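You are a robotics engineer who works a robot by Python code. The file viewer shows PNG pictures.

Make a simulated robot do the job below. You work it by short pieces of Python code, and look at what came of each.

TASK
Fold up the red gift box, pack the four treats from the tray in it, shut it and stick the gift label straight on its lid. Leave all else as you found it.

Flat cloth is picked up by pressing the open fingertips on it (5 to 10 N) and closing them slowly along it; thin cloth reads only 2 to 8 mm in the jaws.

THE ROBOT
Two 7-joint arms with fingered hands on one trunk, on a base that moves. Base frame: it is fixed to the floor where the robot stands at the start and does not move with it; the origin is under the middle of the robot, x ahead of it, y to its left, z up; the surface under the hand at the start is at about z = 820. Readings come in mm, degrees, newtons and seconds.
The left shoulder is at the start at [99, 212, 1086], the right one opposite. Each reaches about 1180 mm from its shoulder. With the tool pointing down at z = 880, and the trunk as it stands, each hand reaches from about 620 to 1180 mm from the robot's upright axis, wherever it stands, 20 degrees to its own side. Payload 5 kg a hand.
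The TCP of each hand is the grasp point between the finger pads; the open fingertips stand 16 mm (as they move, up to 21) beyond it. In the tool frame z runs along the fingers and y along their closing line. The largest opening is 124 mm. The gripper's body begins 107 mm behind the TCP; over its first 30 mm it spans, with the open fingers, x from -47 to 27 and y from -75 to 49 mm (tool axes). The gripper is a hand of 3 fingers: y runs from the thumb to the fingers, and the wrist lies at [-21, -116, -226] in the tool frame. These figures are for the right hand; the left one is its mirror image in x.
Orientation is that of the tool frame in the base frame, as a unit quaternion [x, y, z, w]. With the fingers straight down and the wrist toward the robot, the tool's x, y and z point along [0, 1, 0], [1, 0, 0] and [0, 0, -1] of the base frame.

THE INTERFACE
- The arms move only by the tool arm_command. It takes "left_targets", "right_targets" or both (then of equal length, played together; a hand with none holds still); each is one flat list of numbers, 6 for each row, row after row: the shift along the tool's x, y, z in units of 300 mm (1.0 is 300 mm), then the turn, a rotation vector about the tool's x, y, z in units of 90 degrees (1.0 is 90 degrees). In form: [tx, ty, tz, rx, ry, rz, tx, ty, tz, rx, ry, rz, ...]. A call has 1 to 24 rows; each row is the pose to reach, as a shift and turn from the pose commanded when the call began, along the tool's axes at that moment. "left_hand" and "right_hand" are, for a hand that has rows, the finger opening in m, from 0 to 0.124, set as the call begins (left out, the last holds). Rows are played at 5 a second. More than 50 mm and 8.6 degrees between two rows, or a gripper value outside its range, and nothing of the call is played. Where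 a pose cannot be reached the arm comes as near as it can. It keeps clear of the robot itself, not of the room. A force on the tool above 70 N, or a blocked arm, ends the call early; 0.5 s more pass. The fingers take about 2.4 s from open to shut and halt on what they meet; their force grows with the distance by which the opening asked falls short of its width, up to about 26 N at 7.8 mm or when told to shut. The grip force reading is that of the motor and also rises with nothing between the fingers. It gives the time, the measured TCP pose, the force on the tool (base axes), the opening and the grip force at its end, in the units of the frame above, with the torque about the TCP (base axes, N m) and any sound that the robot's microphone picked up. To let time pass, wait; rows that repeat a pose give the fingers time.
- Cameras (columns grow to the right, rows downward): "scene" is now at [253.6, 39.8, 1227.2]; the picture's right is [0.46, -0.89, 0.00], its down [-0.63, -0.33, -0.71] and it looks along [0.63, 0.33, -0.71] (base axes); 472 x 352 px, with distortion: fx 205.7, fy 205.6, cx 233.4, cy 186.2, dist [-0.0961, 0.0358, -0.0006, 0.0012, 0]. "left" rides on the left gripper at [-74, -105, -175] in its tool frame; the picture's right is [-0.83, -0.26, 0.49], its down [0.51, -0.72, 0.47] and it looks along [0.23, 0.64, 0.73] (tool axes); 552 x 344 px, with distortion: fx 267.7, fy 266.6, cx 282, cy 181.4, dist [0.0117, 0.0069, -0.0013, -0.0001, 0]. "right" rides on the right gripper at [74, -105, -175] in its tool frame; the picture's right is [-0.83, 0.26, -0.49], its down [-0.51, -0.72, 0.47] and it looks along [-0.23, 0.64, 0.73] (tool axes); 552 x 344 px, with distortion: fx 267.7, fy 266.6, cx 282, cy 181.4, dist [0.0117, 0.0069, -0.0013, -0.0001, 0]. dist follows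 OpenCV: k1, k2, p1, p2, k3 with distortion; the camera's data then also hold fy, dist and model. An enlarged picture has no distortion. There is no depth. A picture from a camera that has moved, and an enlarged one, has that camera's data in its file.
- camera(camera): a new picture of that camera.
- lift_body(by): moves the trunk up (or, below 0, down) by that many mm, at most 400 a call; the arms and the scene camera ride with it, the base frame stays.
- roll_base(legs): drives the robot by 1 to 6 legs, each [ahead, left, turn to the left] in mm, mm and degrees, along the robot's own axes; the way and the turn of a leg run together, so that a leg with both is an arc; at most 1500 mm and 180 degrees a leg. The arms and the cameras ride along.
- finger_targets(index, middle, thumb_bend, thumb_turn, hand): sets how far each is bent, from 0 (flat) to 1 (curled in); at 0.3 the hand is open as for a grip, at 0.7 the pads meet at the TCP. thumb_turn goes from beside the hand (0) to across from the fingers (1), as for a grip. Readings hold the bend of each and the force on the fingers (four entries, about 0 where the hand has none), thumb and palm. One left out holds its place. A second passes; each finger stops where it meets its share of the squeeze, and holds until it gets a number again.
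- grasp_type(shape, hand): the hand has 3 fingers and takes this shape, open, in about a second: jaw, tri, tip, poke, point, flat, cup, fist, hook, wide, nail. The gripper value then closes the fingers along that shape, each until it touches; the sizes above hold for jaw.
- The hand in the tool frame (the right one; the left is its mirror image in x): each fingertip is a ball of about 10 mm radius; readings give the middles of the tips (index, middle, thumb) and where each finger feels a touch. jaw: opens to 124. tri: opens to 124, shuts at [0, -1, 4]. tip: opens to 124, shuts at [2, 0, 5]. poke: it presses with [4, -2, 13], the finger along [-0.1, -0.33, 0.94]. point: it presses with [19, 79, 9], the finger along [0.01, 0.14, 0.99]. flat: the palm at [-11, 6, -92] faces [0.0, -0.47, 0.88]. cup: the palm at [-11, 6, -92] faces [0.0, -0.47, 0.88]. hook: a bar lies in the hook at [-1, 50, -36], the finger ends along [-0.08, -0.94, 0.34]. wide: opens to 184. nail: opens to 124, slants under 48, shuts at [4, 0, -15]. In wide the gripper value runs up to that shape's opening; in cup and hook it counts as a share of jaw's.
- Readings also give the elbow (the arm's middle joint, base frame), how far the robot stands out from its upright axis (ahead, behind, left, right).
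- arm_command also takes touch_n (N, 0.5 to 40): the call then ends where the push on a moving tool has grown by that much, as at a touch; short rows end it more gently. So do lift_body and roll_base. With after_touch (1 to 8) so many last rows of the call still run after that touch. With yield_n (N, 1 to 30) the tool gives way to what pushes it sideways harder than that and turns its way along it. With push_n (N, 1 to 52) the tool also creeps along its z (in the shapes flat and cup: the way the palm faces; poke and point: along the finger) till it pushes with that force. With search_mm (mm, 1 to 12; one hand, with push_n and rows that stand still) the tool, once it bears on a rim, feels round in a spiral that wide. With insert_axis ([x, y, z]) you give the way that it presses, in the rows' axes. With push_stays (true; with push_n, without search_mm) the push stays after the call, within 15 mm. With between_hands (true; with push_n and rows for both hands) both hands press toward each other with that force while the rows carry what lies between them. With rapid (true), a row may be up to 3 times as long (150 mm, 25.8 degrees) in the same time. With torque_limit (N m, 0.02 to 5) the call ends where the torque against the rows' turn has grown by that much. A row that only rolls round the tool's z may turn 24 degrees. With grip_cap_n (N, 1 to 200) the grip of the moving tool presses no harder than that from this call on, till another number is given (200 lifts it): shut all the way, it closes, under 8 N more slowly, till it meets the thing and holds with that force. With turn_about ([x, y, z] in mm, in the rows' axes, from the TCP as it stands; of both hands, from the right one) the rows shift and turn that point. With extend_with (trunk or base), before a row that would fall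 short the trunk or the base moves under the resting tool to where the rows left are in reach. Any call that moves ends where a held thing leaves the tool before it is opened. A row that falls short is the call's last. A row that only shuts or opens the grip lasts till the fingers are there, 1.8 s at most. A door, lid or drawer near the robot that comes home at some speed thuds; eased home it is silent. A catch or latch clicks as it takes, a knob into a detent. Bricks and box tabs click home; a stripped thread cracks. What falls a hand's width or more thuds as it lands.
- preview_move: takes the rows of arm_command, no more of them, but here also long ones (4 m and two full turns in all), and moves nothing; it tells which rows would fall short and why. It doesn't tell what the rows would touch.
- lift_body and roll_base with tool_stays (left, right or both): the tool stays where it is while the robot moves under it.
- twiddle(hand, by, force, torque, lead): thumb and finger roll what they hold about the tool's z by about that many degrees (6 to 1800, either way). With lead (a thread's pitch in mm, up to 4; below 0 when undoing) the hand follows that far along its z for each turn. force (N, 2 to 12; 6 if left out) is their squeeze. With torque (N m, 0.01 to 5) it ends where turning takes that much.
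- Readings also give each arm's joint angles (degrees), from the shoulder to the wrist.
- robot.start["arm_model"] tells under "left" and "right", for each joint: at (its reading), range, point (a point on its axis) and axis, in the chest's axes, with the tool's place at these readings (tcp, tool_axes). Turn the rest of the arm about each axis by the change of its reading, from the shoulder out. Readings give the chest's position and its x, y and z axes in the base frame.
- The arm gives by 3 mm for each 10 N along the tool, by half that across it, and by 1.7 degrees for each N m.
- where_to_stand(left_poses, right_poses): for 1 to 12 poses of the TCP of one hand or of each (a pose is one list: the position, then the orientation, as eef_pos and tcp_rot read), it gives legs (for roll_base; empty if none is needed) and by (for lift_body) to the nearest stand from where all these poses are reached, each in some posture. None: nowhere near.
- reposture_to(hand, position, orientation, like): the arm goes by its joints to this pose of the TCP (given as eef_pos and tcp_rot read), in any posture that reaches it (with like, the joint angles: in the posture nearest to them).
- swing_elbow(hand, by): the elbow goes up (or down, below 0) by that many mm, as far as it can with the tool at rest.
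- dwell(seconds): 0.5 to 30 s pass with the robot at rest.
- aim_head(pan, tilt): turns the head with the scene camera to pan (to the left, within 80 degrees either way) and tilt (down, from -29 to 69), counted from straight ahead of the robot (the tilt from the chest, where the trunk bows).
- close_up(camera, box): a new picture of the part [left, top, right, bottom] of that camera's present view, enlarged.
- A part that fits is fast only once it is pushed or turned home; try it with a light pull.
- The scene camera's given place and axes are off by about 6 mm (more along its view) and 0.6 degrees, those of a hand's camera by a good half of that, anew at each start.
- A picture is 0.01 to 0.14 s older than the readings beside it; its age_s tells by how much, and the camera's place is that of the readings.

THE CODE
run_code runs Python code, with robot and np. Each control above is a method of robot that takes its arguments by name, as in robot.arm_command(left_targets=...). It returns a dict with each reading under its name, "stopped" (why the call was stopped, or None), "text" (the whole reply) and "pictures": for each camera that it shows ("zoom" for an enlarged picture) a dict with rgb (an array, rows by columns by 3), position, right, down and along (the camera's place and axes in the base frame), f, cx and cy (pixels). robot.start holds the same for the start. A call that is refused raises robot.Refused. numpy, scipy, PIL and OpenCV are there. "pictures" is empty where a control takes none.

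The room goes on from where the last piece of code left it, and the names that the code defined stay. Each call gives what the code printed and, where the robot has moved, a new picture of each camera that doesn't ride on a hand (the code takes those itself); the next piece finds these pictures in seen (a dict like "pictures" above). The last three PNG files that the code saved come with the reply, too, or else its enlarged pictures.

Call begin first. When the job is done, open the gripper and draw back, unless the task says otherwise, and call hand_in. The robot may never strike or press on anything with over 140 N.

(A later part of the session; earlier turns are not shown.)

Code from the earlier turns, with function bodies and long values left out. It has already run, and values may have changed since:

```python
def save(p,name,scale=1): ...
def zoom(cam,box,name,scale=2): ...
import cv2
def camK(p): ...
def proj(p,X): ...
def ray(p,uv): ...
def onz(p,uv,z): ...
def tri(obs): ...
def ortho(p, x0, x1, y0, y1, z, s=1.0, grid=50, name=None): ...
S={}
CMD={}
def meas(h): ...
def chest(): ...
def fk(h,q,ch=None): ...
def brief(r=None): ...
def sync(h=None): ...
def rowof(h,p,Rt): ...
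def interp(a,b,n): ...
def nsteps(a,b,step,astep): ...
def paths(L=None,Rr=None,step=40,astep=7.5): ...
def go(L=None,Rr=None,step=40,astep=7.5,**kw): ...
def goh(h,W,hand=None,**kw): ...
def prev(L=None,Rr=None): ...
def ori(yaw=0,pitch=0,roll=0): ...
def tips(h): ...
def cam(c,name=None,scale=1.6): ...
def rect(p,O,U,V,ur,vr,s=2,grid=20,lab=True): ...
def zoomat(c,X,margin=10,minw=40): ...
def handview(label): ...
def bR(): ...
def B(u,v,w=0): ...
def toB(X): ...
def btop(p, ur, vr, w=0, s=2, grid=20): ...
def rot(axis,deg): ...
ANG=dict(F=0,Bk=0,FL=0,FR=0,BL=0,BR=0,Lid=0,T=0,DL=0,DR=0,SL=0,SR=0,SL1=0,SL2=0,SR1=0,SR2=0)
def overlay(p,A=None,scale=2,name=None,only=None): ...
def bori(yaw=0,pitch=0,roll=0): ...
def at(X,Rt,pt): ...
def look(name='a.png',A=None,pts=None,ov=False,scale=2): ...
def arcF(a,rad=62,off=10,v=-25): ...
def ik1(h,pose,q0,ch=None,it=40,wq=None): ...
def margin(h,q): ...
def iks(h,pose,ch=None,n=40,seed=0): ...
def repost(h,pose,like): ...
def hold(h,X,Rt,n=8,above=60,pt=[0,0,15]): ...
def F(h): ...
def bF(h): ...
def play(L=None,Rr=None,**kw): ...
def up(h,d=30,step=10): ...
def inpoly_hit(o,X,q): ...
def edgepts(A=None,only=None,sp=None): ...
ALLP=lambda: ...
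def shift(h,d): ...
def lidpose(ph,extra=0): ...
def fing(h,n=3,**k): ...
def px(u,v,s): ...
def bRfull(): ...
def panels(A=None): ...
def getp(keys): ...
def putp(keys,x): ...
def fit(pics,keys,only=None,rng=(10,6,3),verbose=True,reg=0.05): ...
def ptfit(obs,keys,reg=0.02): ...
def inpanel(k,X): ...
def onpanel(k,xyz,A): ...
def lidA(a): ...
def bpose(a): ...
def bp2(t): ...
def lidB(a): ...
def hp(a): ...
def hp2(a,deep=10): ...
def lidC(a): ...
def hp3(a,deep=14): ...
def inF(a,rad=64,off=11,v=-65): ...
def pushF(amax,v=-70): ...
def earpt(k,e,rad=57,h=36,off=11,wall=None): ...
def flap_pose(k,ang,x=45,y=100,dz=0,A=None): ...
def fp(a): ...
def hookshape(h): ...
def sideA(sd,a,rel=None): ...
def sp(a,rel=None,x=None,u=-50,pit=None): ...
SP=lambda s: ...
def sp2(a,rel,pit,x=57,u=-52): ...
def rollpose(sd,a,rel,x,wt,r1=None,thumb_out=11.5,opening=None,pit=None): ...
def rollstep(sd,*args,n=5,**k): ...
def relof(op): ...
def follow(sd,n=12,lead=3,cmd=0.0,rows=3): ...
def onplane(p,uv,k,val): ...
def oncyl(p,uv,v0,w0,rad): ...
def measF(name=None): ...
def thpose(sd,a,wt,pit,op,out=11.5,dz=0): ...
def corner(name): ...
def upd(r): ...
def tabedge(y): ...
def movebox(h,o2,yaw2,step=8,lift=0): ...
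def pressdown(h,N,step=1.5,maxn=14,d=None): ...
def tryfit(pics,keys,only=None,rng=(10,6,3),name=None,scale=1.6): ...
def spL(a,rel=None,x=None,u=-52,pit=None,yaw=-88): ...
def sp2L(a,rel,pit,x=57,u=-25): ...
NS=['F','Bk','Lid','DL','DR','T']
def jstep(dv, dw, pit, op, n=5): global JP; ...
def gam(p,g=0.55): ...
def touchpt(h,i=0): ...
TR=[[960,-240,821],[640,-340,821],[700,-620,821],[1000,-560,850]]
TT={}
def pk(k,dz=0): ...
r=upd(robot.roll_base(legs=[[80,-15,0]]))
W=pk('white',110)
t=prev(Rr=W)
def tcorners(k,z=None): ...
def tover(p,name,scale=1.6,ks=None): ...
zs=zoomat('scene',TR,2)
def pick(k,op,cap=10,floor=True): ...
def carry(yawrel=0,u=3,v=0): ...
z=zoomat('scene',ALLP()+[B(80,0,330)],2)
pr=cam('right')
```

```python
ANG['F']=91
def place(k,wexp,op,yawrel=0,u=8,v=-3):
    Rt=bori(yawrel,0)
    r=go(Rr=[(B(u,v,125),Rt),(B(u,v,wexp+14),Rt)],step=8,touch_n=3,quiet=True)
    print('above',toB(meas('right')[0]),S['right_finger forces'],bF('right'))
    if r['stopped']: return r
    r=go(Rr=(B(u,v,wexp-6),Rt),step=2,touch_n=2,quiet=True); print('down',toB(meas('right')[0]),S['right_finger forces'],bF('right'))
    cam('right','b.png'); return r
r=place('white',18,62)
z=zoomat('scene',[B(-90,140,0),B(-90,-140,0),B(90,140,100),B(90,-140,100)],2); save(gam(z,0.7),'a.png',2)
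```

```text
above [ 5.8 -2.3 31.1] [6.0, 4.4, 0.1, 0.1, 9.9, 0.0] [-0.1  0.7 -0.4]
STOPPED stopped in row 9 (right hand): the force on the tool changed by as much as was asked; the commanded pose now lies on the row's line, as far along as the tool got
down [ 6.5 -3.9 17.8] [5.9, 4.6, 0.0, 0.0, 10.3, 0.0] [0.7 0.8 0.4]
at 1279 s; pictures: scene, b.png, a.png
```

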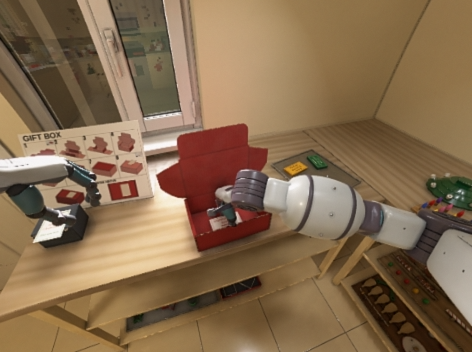

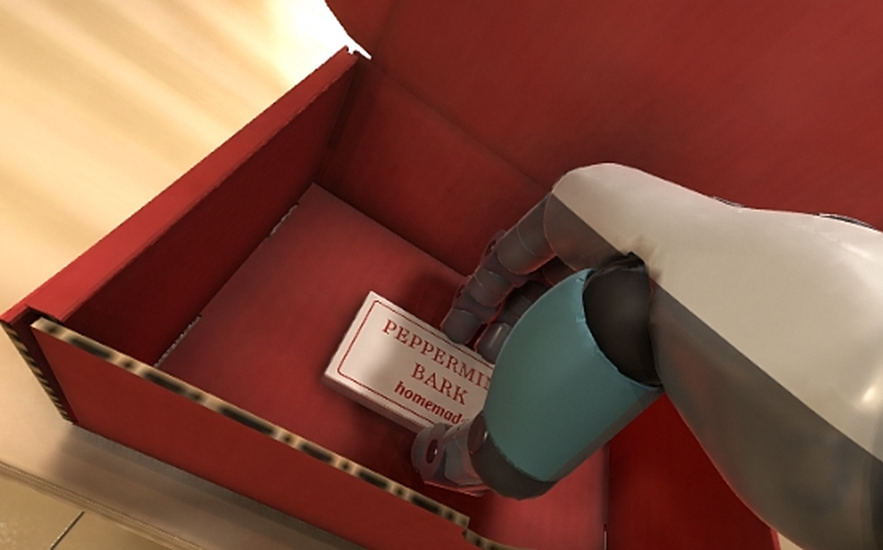

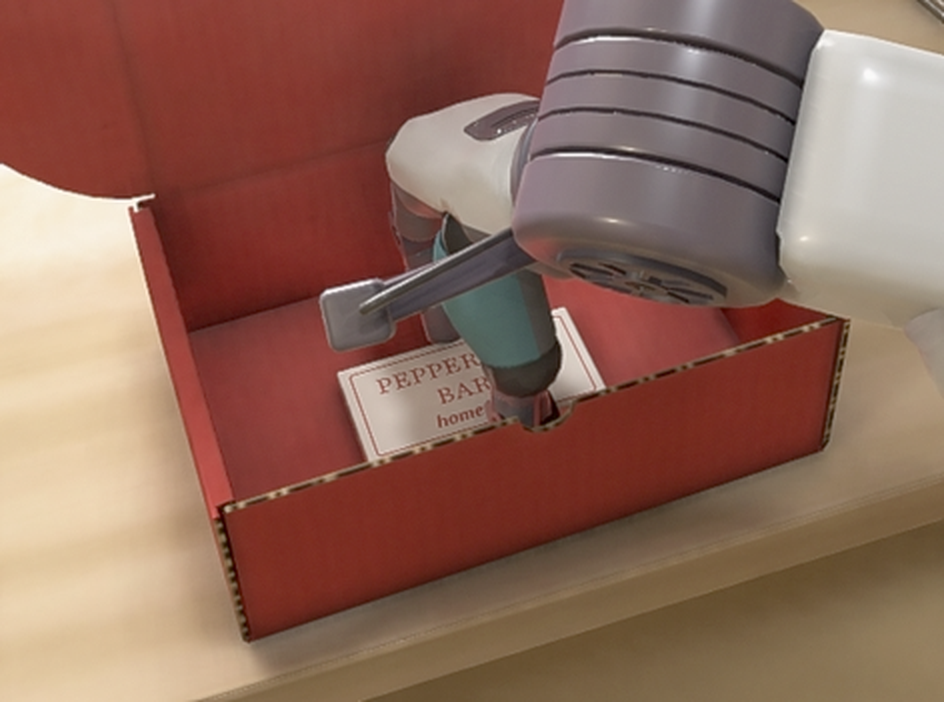

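```python
def release(op,yawrel=0):
    go(Rr=(meas('right')[0]+[0,0,0.8],CMD['right'][1]),quiet=True)
    play(Rr=[CMD['right']]*6,rh=op/1000,quiet=True); print('open',S['right_gripper_width'],S['right_finger forces'],bF('right'))
    p=toB(CMD['right'][0]); r=go(Rr=(B(p[0],p[1],p[2]+25),CMD['right'][1]),step=6,quiet=True)
    r=go(Rr=(B(p[0]-5,p[1],135),CMD['right'][1]),step=15,quiet=True)
def fetch(k,op):
    W=[(B(-20,-295,145),bori(5,0)),pk(k,110)]
    t=prev(Rr=W+[pk(k)])
    if 'every row' in t:
        go(Rr=W,rh=op/1000,step=30,quiet=True); play(Rr=[CMD['right']]*2,quiet=True)
        pr=cam('right'); tover(pr,'b.png',ks=[k])
release(60)
cam('right','a.png')
fetch('yellow',70)
```

```text
open 59.4 [0.1, 0.1, 0.0, 0.0, 0.0, 0.0] [ 0.3  0.2 -0.3]
every row is in reach
at 1289 s; pictures: scene, a.png, b.png
```

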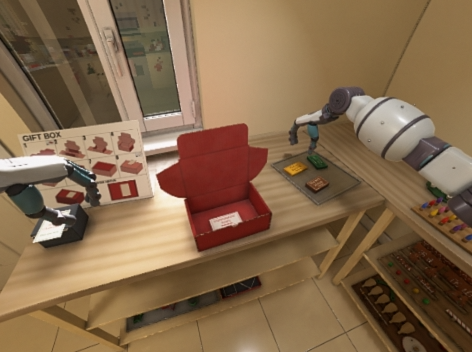

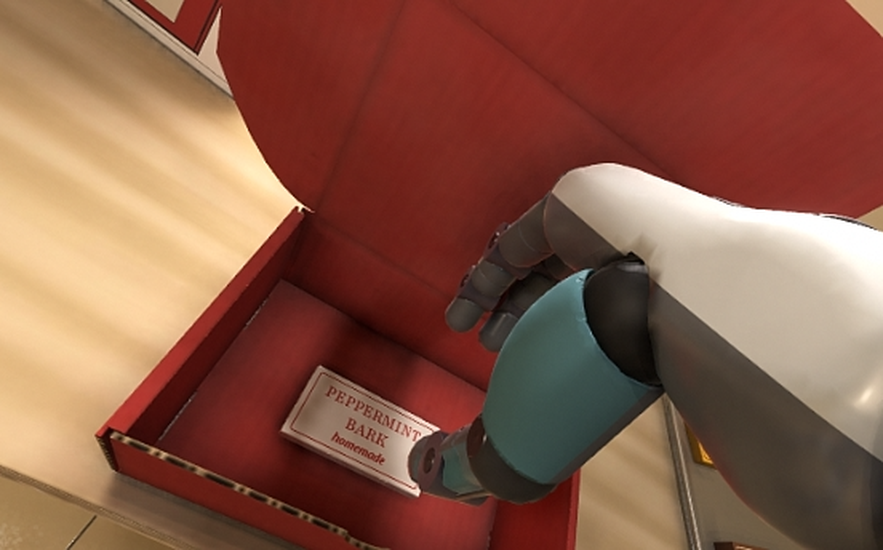

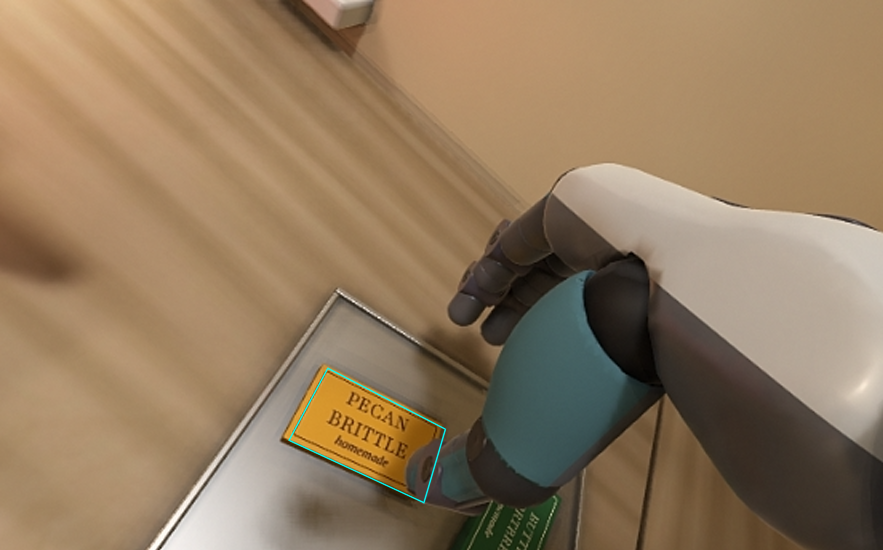

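```python
TT['yellow']['c']=TT['yellow']['c']+np.array([-1,1.5,0])
pick('yellow',68)
if S['right_gripper_width']>35 and S['right_finger forces'][4]>5:
    carry()
    if S['right_gripper_width']>35:
        r=place('yellow',28,60)
        z=zoomat('scene',[B(-90,140,0),B(-90,-140,0),B(90,140,100),B(90,-140,100)],2); save(gam(z,0.7),'c.png',2)
```

```text
STOPPED stopped in row 9 (right hand): the force on the tool changed by as much as was asked; the commanded pose now lies on the row's line, as far along as the tool got
touch z [ 867.6 -345.8  842.1] [-0.2  0.5  0.1] [0.0, 0.4, 0.1, 0.0, 0.0, 0.0]
grip [ 866.8 -345.2  841.9] 49.7 9.6 [8.2, 3.7, 0.1, 0.1, 10.4, 0.0] [0.3 0.2 2.8] [[8.7, 29.3, 7.4], [-15.9, 26.3, 4.7], [1.3, -30.1, 3.6]]
lift [ 866.1 -345.8  871. ] 48.9 [5.8, 3.5, 0.1, 0.0, 9.2, 0.0] [0.06, 0.14, -0.63]
every row is in reach
48.6 [5.7, 3.5, 0.0, 0.0, 9.2, 0.0]
above [10.1 -5.2 41.7] [5.7, 3.5, 0.1, 0.1, 9.0, 0.0] [-0.3  0.6 -0.8]
STOPPED stopped in row 8 (right hand): the force on the tool changed by as much as was asked; the commanded pose now lies on the row's line, as far along as the tool got
down [ 7.5 -3.4 26.9] [6.3, 3.7, 0.0, 0.0, 10.1, 0.0] [ 0.1 -0.7  0.2]
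at 1310 s; pictures: scene, a.png, b.png, c.png
```

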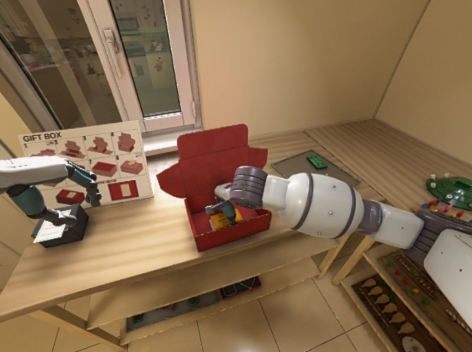

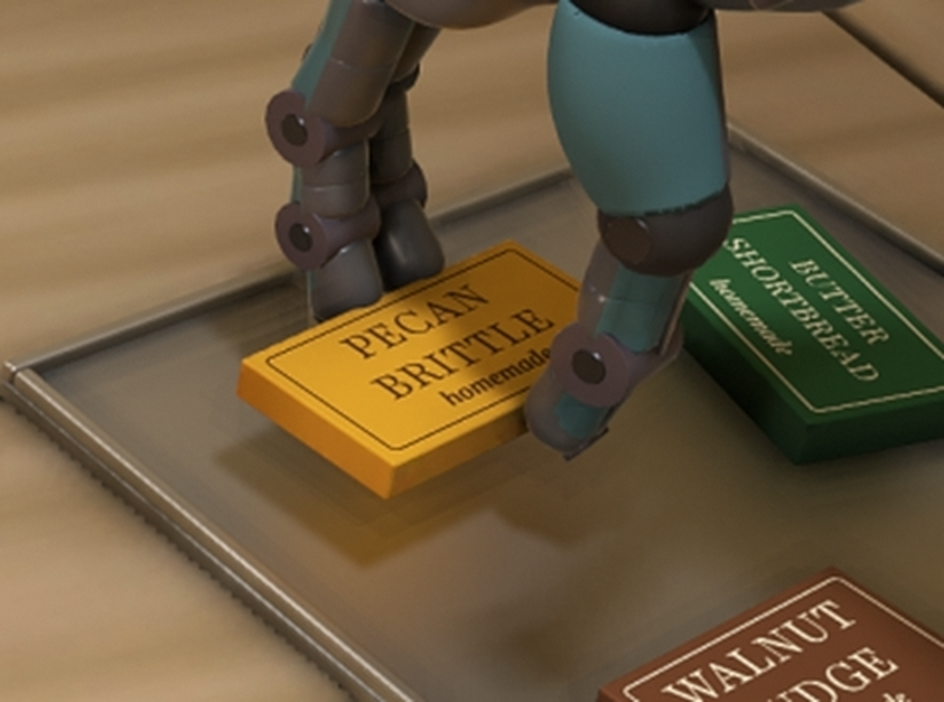

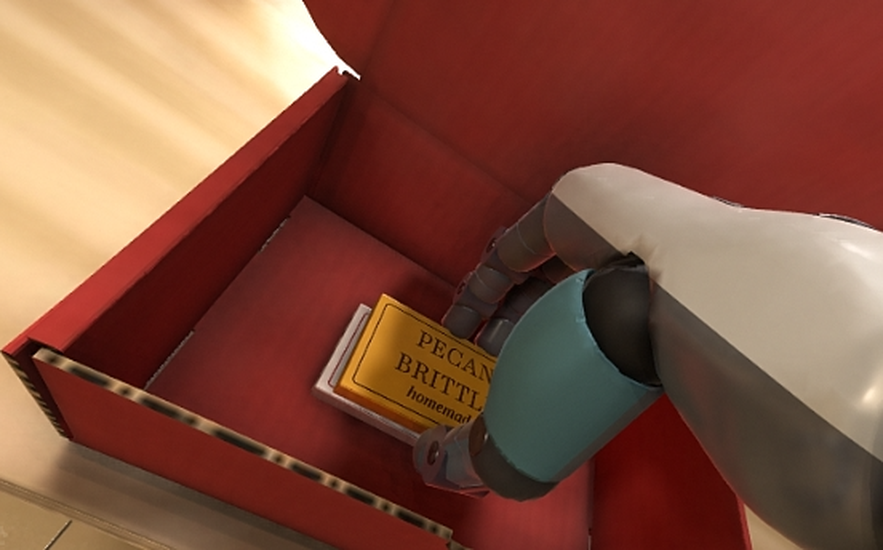

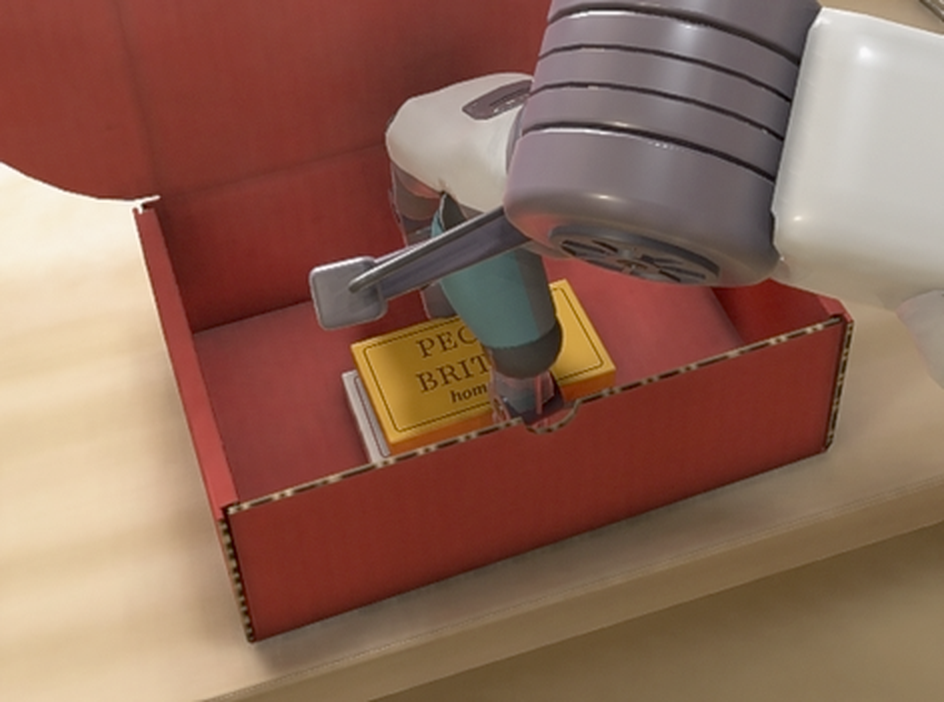

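```python
release(64)
cam('right','a.png')
fetch('green',112); play(Rr=[CMD['right']]*3); print(S['right_fingertips'])
```

```text
open 64.2 [0.0, 0.5, 0.0, 0.1, 0.1, 0.1] [-0.6  0.1 -0.3]
every row is in reach
l p=[ 482.1  321.9 1080.2] F=[-0.7  0.6 -0.3] w=37.8 ff=[0.0, 0.0, 0.0, 0.0, 0.1, 0.0] q=[97, 83, -62, 133, 90, -51, 6]
r p=[ 903.4 -468.1  943.8] F=[ 0.3  0.2 -0.6] w=112.2 ff=[0.0, 0.0, 0.0, 0.1, 0.0, 0.1] q=[91, 52, -49, 60, 68, -62, -3]
  > right joints allow a turn about the tool's z of: [120.0, -40.0]
[[8.0, 65.7, 5.0], [-15.7, 65.4, 5.0], [-0.1, -67.0, 4.6]]
at 1322 s; pictures: scene, a.png, b.png
```

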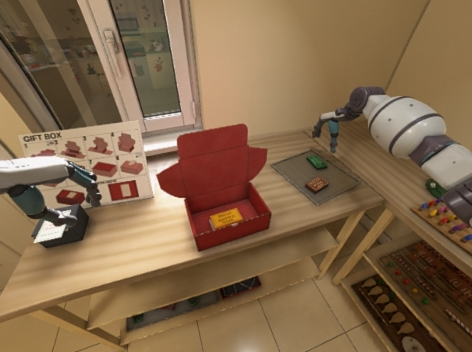

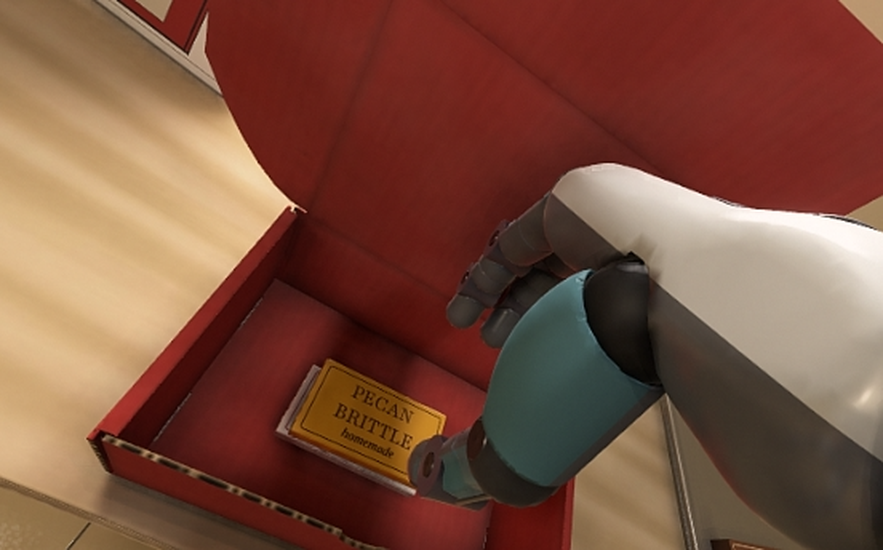

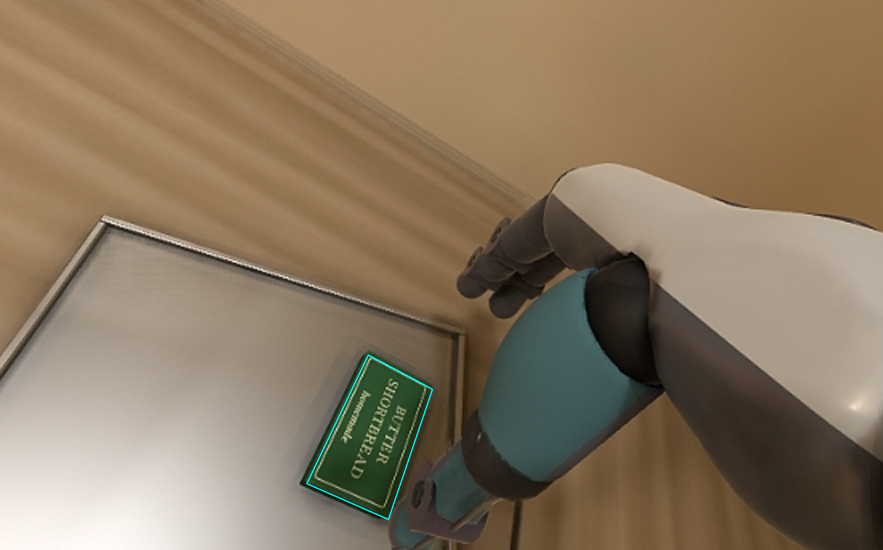

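```python
TT['green']['c']=TT['green']['c']+np.array([-1,4,0])
pick('green',110,cap=12)
if S['right_gripper_width']>70 and S['right_finger forces'][4]>5:
    carry(yawrel=90,u=5,v=-3)
    z=zoomat('scene',ALLP()+[B(80,0,330)],2); save(z,'c.png',2); cam('right','b.png'); brief()
```

```text
STOPPED stopped in row 8 (right hand): the force on the tool changed by as much as was asked; the commanded pose now lies on the row's line, as far along as the tool got
touch z [ 901.1 -463.5  841.4] [ 0.6 -0.3  0.6] [0.0, 0.3, 0.0, 0.1, 0.0, 0.1]
grip [ 901.  -463.3  841.7] 93.9 12.7 [5.8, 5.2, 0.1, 0.0, 9.6, 0.0] [ 0.8 -0.2  2.9] [[8.1, 48.3, 4.0], [-13.7, 50.4, 7.8], [-0.2, -46.2, 3.8]]
lift [ 901.2 -464.2  869. ] 93.5 [6.0, 4.3, 0.1, 0.0, 10.3, 0.0] [0.01, 0.53, -0.36]
every row is in reach
89.8 [6.1, 4.2, 0.0, 0.0, 10.2, 0.0]
l p=[ 482.4  322.1 1080.1] F=[-0.8 -0.1 -0.3] w=37.8 ff=[0.1, 0.0, 0.0, 0.1, 0.1, 0.1] q=[97, 83, -62, 133, 89, -51, 6]
r p=[606.3  -7.1 963.8] F=[ 0.2  0.2 -1. ] w=89.8 ff=[6.1, 4.2, 0.0, 0.0, 10.2, 0.0] q=[86, 42, -54, 103, 97, -82, -45]
at 1337 s; pictures: scene, a.png, c.png, b.png
```

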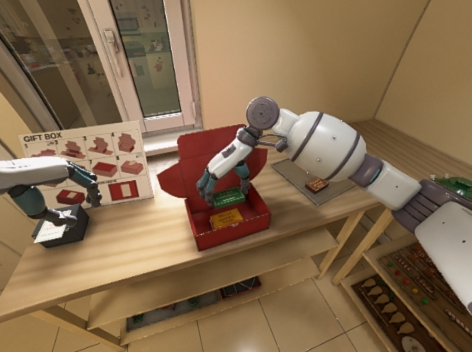

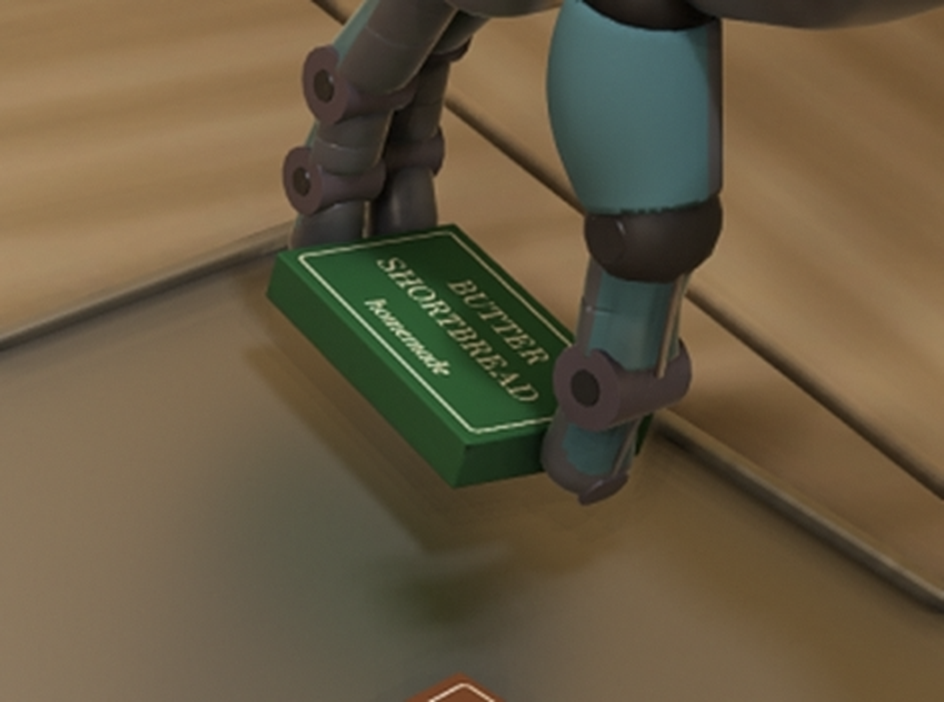

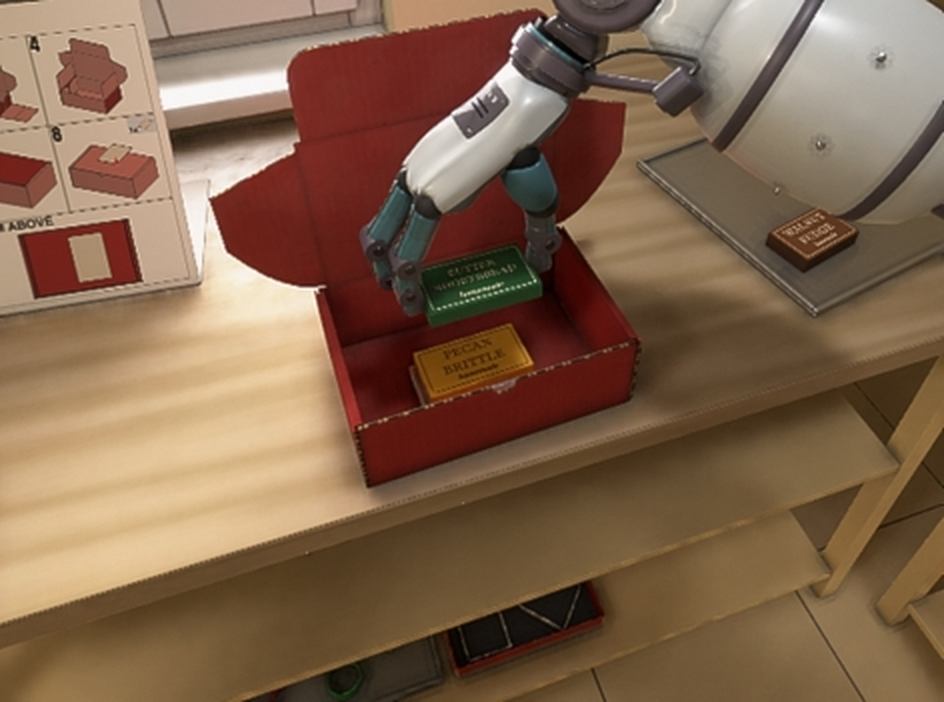

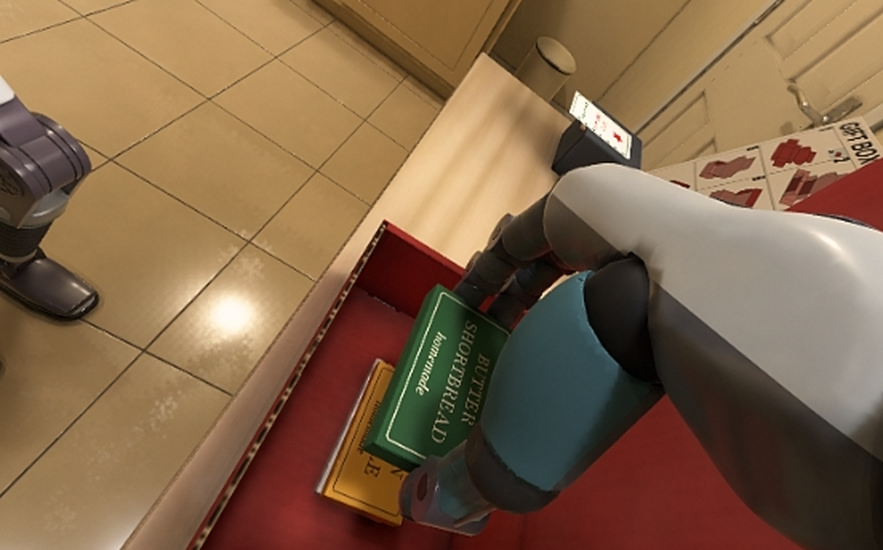

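```python
r=place('green',38,104,yawrel=90,u=3,v=-6)
z=zoomat('scene',[B(-90,140,0),B(-90,-140,0),B(90,140,100),B(90,-140,100)],2); save(gam(z,0.7),'c.png',2)
```

```text
above [ 4.1 -3.4 53. ] [6.2, 4.1, 0.1, 0.0, 10.3, 0.0] [0.4 0.  0.2]
STOPPED stopped in row 9 (right hand): the force on the tool changed by as much as was asked; the commanded pose now lies on the row's line, as far along as the tool got
down [ 1.9 -4.4 40.6] [5.8, 4.9, 0.1, 0.0, 10.2, 0.1] [-0.5  0.5  0.4]
at 1344 s; pictures: scene, b.png, c.png
```

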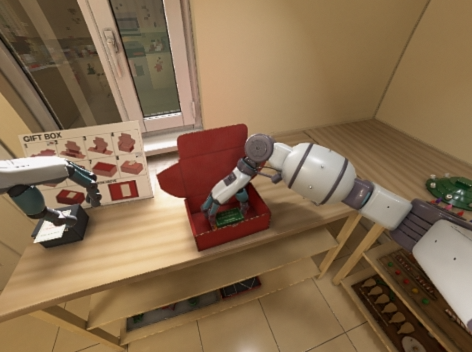

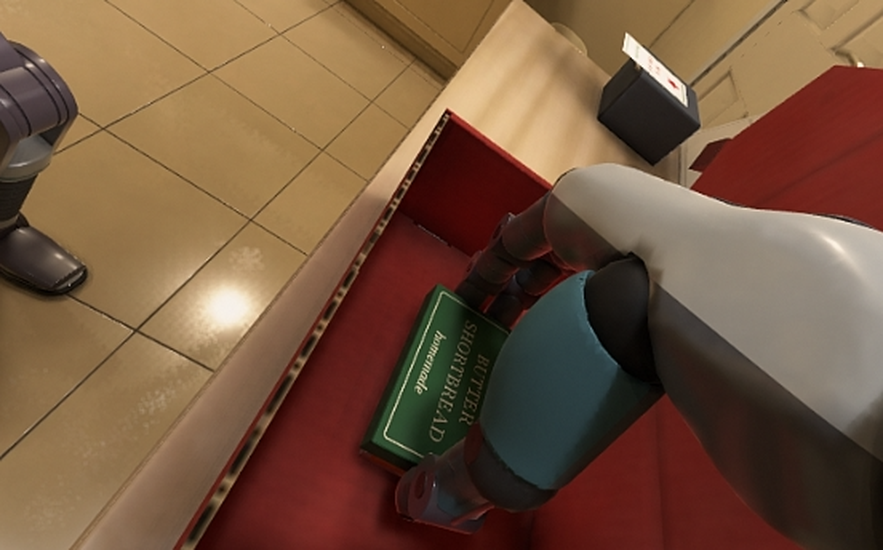

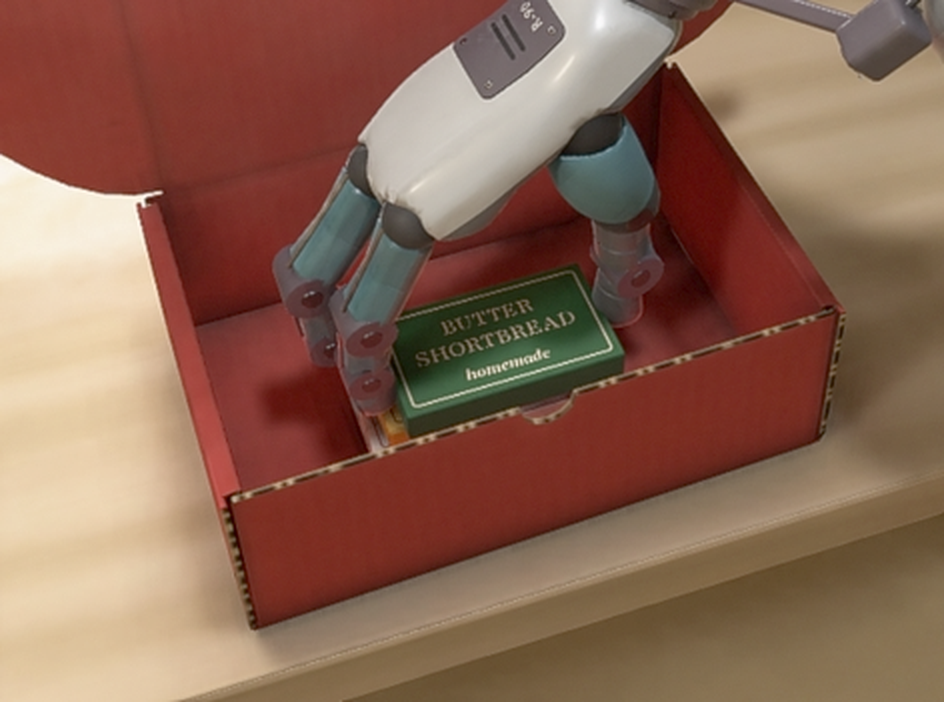

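```python
release(106)
cam('right','a.png')
go(Rr=(B(-15,-150,145),bori(55,0)),rh=0.07,step=25,quiet=True)
fetch('brown',70)
```

```text
open 107.3 [0.0, 0.1, 0.0, 0.1, 0.0, 0.0] [-0.2  0.9 -0.4]
every row is in reach
at 1354 s; pictures: scene, a.png, b.png
```

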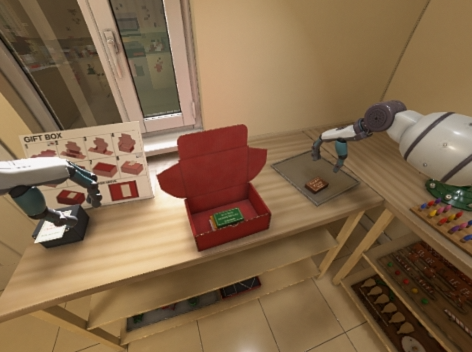

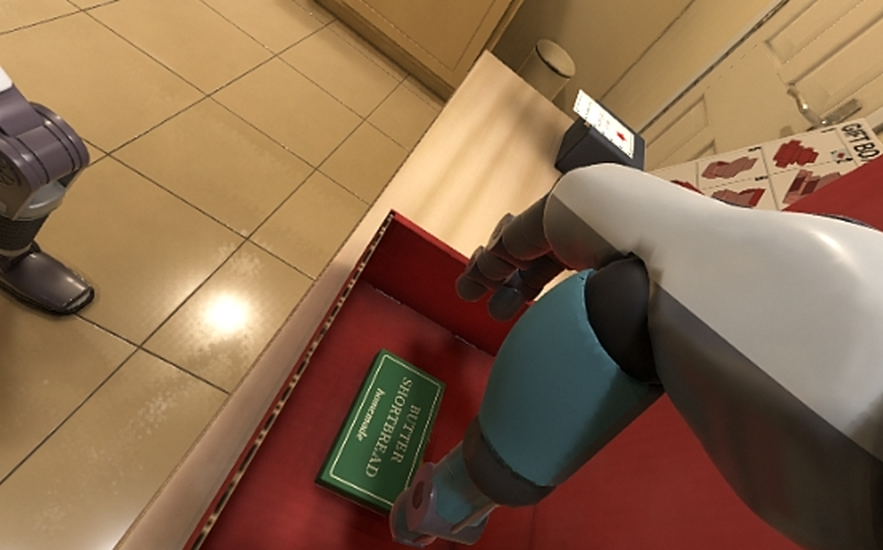

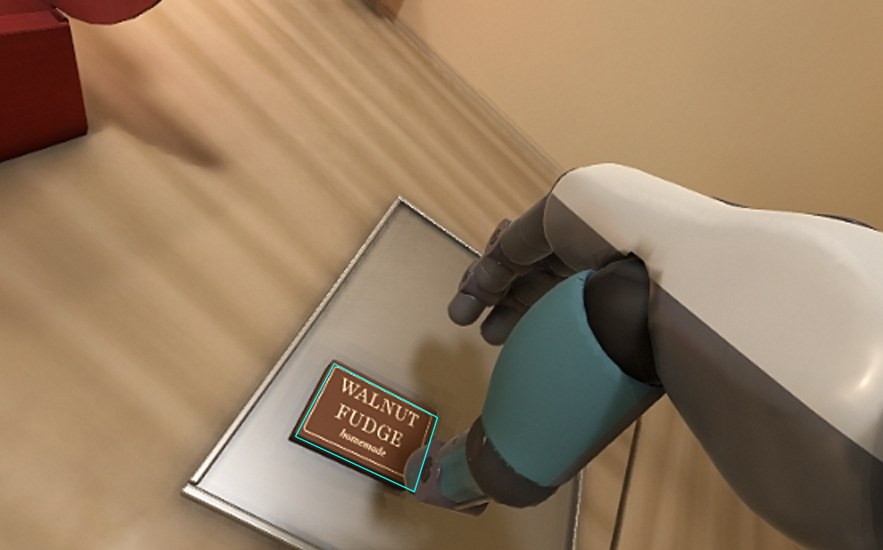

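```python
TT['brown']['c']=TT['brown']['c']+np.array([-1.5,2.5,0])
pick('brown',68,cap=12)
if S['right_gripper_width']>35 and S['right_finger forces'][4]>5:
    carry()
    if S['right_gripper_width']>35:
        r=place('brown',56,60,u=7,v=-3)
        z=zoomat('scene',[B(-90,140,0),B(-90,-140,0),B(90,140,100),B(90,-140,100)],2); save(gam(z,0.7),'c.png',2)
```

```text
STOPPED stopped in row 8 (right hand): the force on the tool changed by as much as was asked; the commanded pose now lies on the row's line, as far along as the tool got
touch z [ 745.  -394.4  842.1] [0.  0.8 1. ] [0.0, 0.3, 0.1, 0.0, 0.1, 0.0]
grip [ 745.4 -394.   842.1] 48.5 12.0 [9.9, 4.1, 0.0, 0.0, 11.3, 0.0] [-0.6  0.   2.3] [[10.0, 27.9, 8.5], [-15.7, 25.5, 4.7], [0.8, -29.1, 3.8]]
lift [ 745.2 -393.9  871.2] 48.3 [7.2, 4.1, 0.0, 0.0, 11.2, 0.1] [-0.09, 0.24, -1.26]
every row is in reach
48.8 [7.5, 3.7, 0.1, 0.0, 11.1, 0.0]
above [ 7.4 -3.7 69.5] [6.2, 5.3, 0.0, 0.0, 11.6, 0.1] [-0.3 -1.1 -0.7]
STOPPED stopped in row 9 (right hand): the force on the tool changed by as much as was asked; the commanded pose now lies on the row's line, as far along as the tool got
down [ 6.8 -3.  55.6] [6.4, 4.5, 0.0, 0.0, 11.1, 0.0] [ 0.3 -0.1 -0.9]
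at 1373 s; pictures: scene, a.png, b.png, c.png
```

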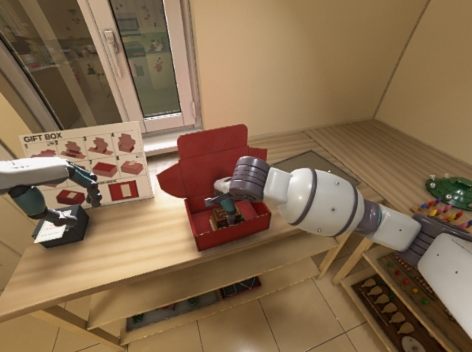

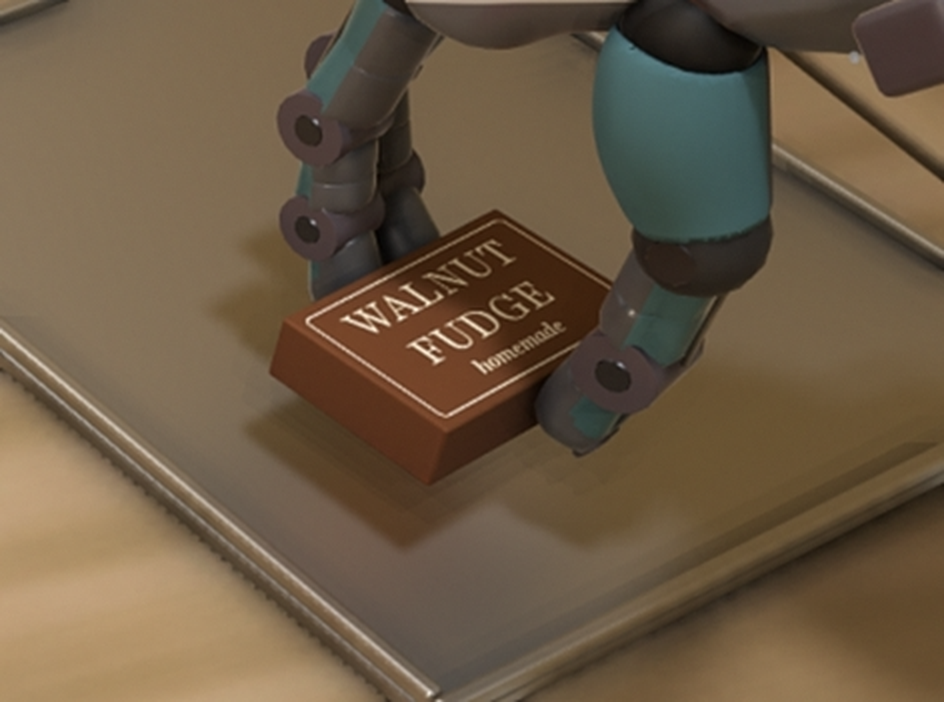

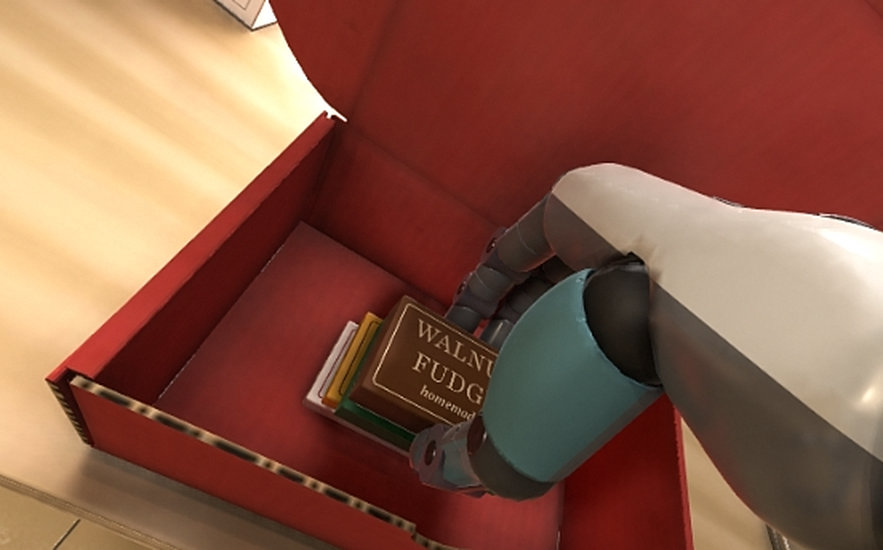

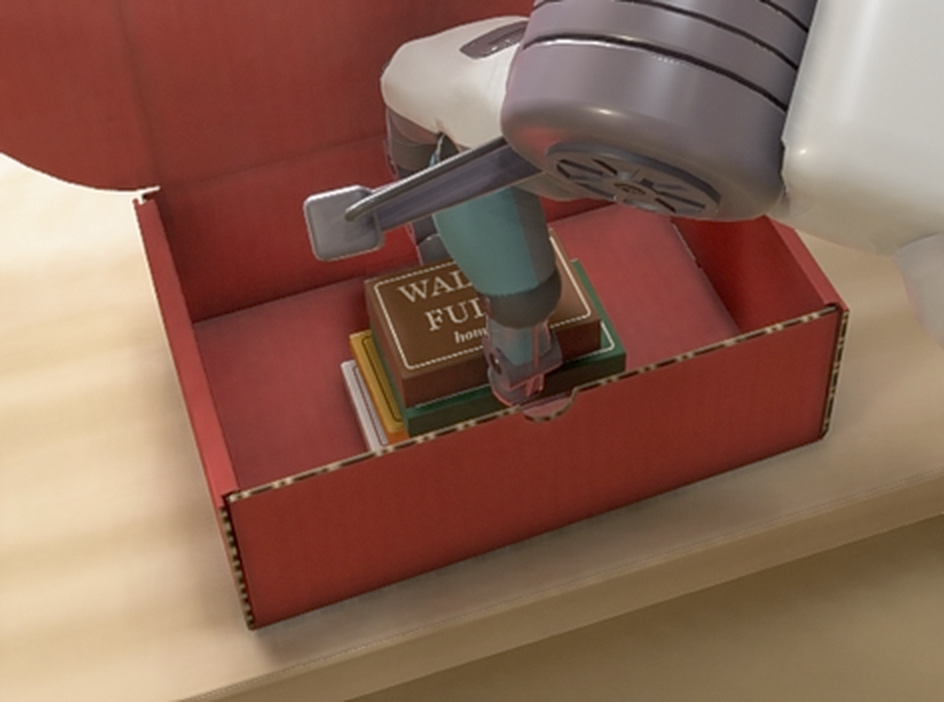

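```python
release(64)
go(Rr=(B(-120,-200,220),bori(10,5)),step=30,quiet=True)
go(L=(np.array([400,420,1130.]),ori(-30,10)),step=35,quiet=True)
upd(robot.aim_head(pan=5,tilt=38))
z=zoomat('scene',ALLP()+[B(80,0,330)],2); fit([z],['x','y','yaw','F','Bk','Lid','DL','DR','T'],only=NS,rng=(8,4,3)); overlay(z,None,2,'a.png')
zc=zoomat('scene',[[770,270,821],[700,640,821],[870,270,1110],[800,660,1110]],2); save(zc,'b.png',2.2)
```

```text
open 63.1 [0.1, 0.1, 0.0, 0.0, 0.0, 0.1] [ 0.2 -0.5  0.2]
{'x': 613.0, 'y': -3.6, 'yaw': 14.0, 'F': 91.3, 'Bk': 87.4, 'Lid': -0.2, 'DL': 2.4, 'DR': -3.2, 'T': 4.2} n 316 med 0.1
at 1384 s; pictures: scene, a.png, b.png
```

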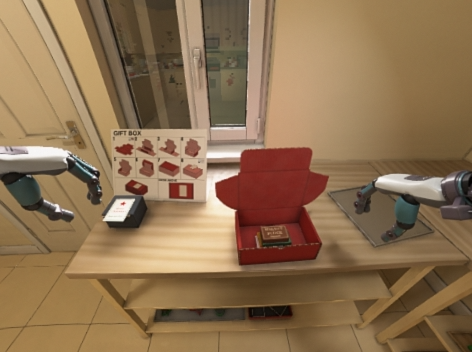

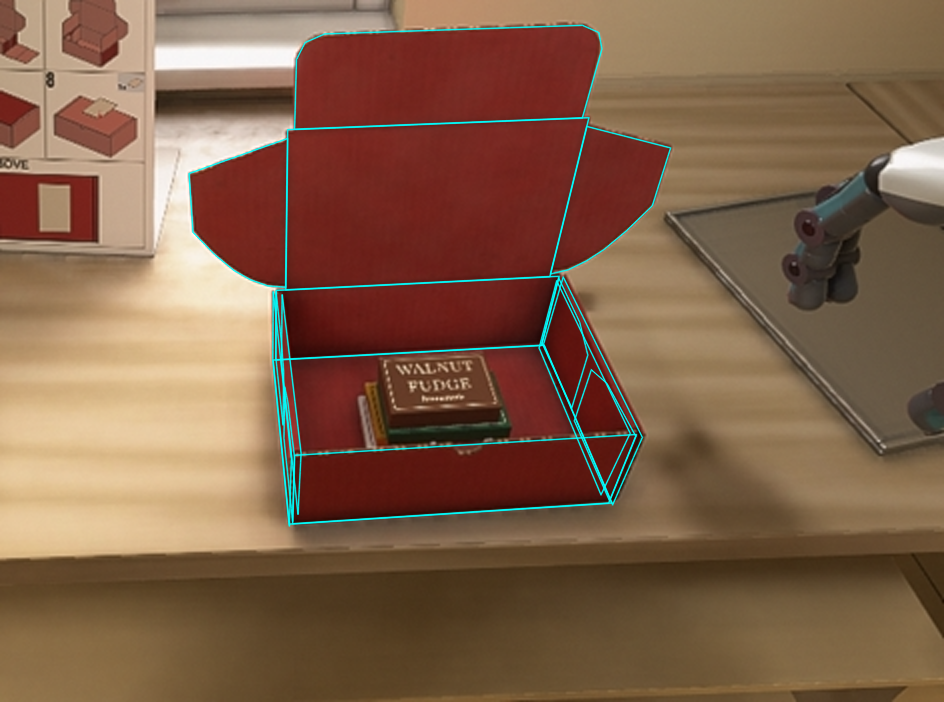

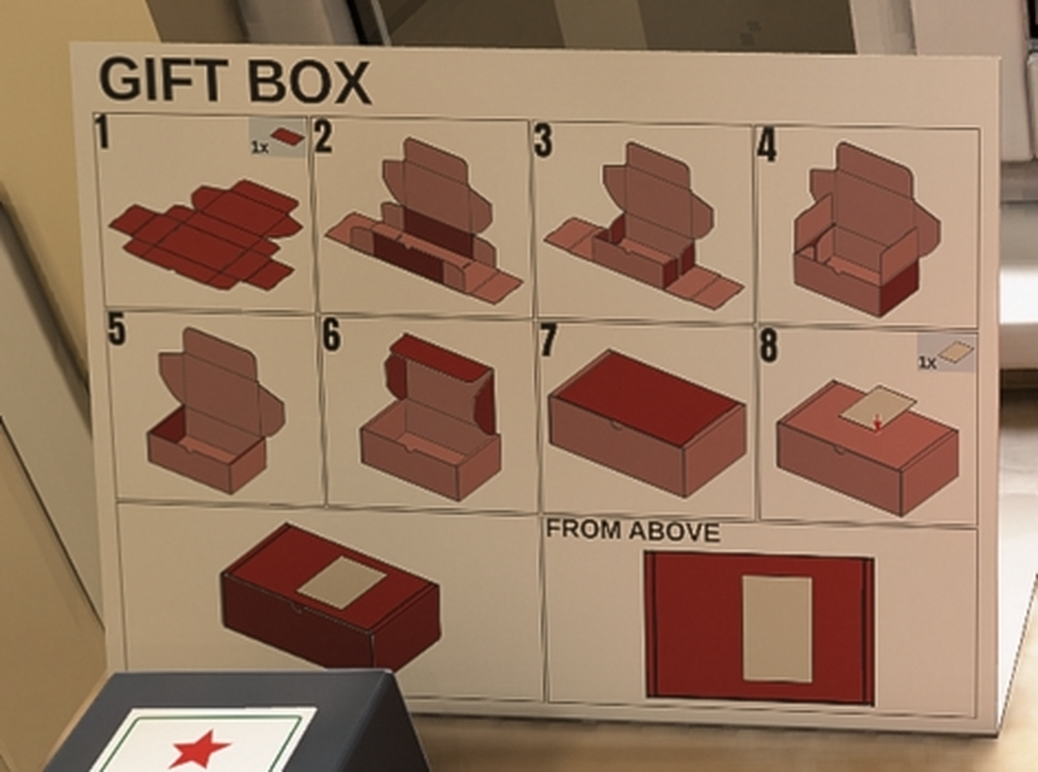

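```python
def show(h,pose,n=3):
    s=iks(h,pose)
    print('  ',[(round(m),q.round().astype(int).tolist()) for m,q,e in s[:n]])
for h,k in(('right','DR'),('left','DL')):
    W=[flap_pose(k,0,y=106,dz=70)]+[flap_pose(k,a,y=106) for a in(0,30,60,92)]
    print(h); prev(**{'L' if h=='left' else 'Rr':W})
    for w in (W[1],W[-1]): show(h,w)
def tuckpose(lam,T,pit,x=58,v=-10,pt=[-3.5,0,4.5],yaw=0):
    return at(onpanel('T',[x,v,0],{'Lid':lam,'T':T}),bori(yaw,pit),pt)
W=[tuckpose(0,4,8),tuckpose(0,40,38),tuckpose(-3,88,68)]
prev(Rr=W)
for w in W: show('right',w)
print(robot.start['arm_model']['right'] if 0 else [ (j['range']) for j in robot.start['arm_model']['right']['joints']] if 'joints' in robot.start['arm_model']['right'] else robot.start['arm_model']['right'])
```

```text
right
every row is in reach
   [(37, [95, 52, -61, 106, 58, -78, 40]), (30, [85, 47, -47, 106, 53, -85, 35]), (30, [89, 50, -53, 106, -125, 82, -142])]
   [(1, [-54, 146, 77, 100, 77, -114, 144]), (0, [125, 35, -101, 100, -104, 115, -36]), (0, [125, 35, -101, 100, -104, 115, -36])]
left
every row is in reach
   [(31, [126, 40, -101, 113, 60, -79, 87]), (31, [128, 40, -104, 113, 61, -77, 88]), (29, [140, 36, -118, 113, -115, 68, -87])]
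   [(0, [128, 16, -105, 90, -82, 115, -9]), (0, [128, 16, -105, 90, -82, 115, -9]), (0, [156, -4, -147, 90, -48, 81, -25])]
every row is in reach
   [(29, [139, 44, -107, 115, -118, 63, -108]), (29, [137, 44, -103, 115, 61, -65, 71]), (29, [104, 41, -64, 115, -130, 86, -124])]
   [(11, [102, 52, -78, 133, 12, -74, 78]), (11, [96, 51, -71, 133, 11, -74, 74]), (11, [129, 51, -107, 133, 12, -70, 96])]
   [(12, [78, 53, -77, 132, 135, 68, -86]), (12, [34, 20, -22, 132, 151, 35, -138]), (12, [52, 43, -46, 132, -44, -53, 77])]
{'at': [122.64, 14.47, -61.03, 109.73, 55.25, -115.16, 76.96], 'range': [[-66.0, 170.0], [-23.0, 147.0], [-147.0, 147.0], [2.0, 144.0], [-164.0, 164.0], [-115.0, 115.0], [-172.0, 172.0]], 'point': [[20.0, -127.9, 0.0], [20.0, -211.7, 0.0], [137.0, -247.6, 75.0], [407.3, -300.9, 268.7], [384.7, -174.5, 337.8], [280.3, 90.3, 433.5], [332.9, 90.3, 417.6]], 'axis': [[0.0, -1.0, 0.0], [0.5394, 0.0, -0.842], [0.8153, -0.2499, 0.5223], [-0.5739, -0.469, 0.6714], [-0.3479, 0.8817, 0.3186], [0.282, -0.2257, 0.9325], [0.9572, 0.0, -0.2895]], 'slides': [False, False, False, False, False, False, False], 'tcp': [506.8, 111.7, 319.8], 'tool_axes': [[0.0, 1.0, 0.0], [0.8072, 0.0, 0.5902], [0.5902, 0.0, -0.8072]]}
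at 1384 s; pictures: scene
```

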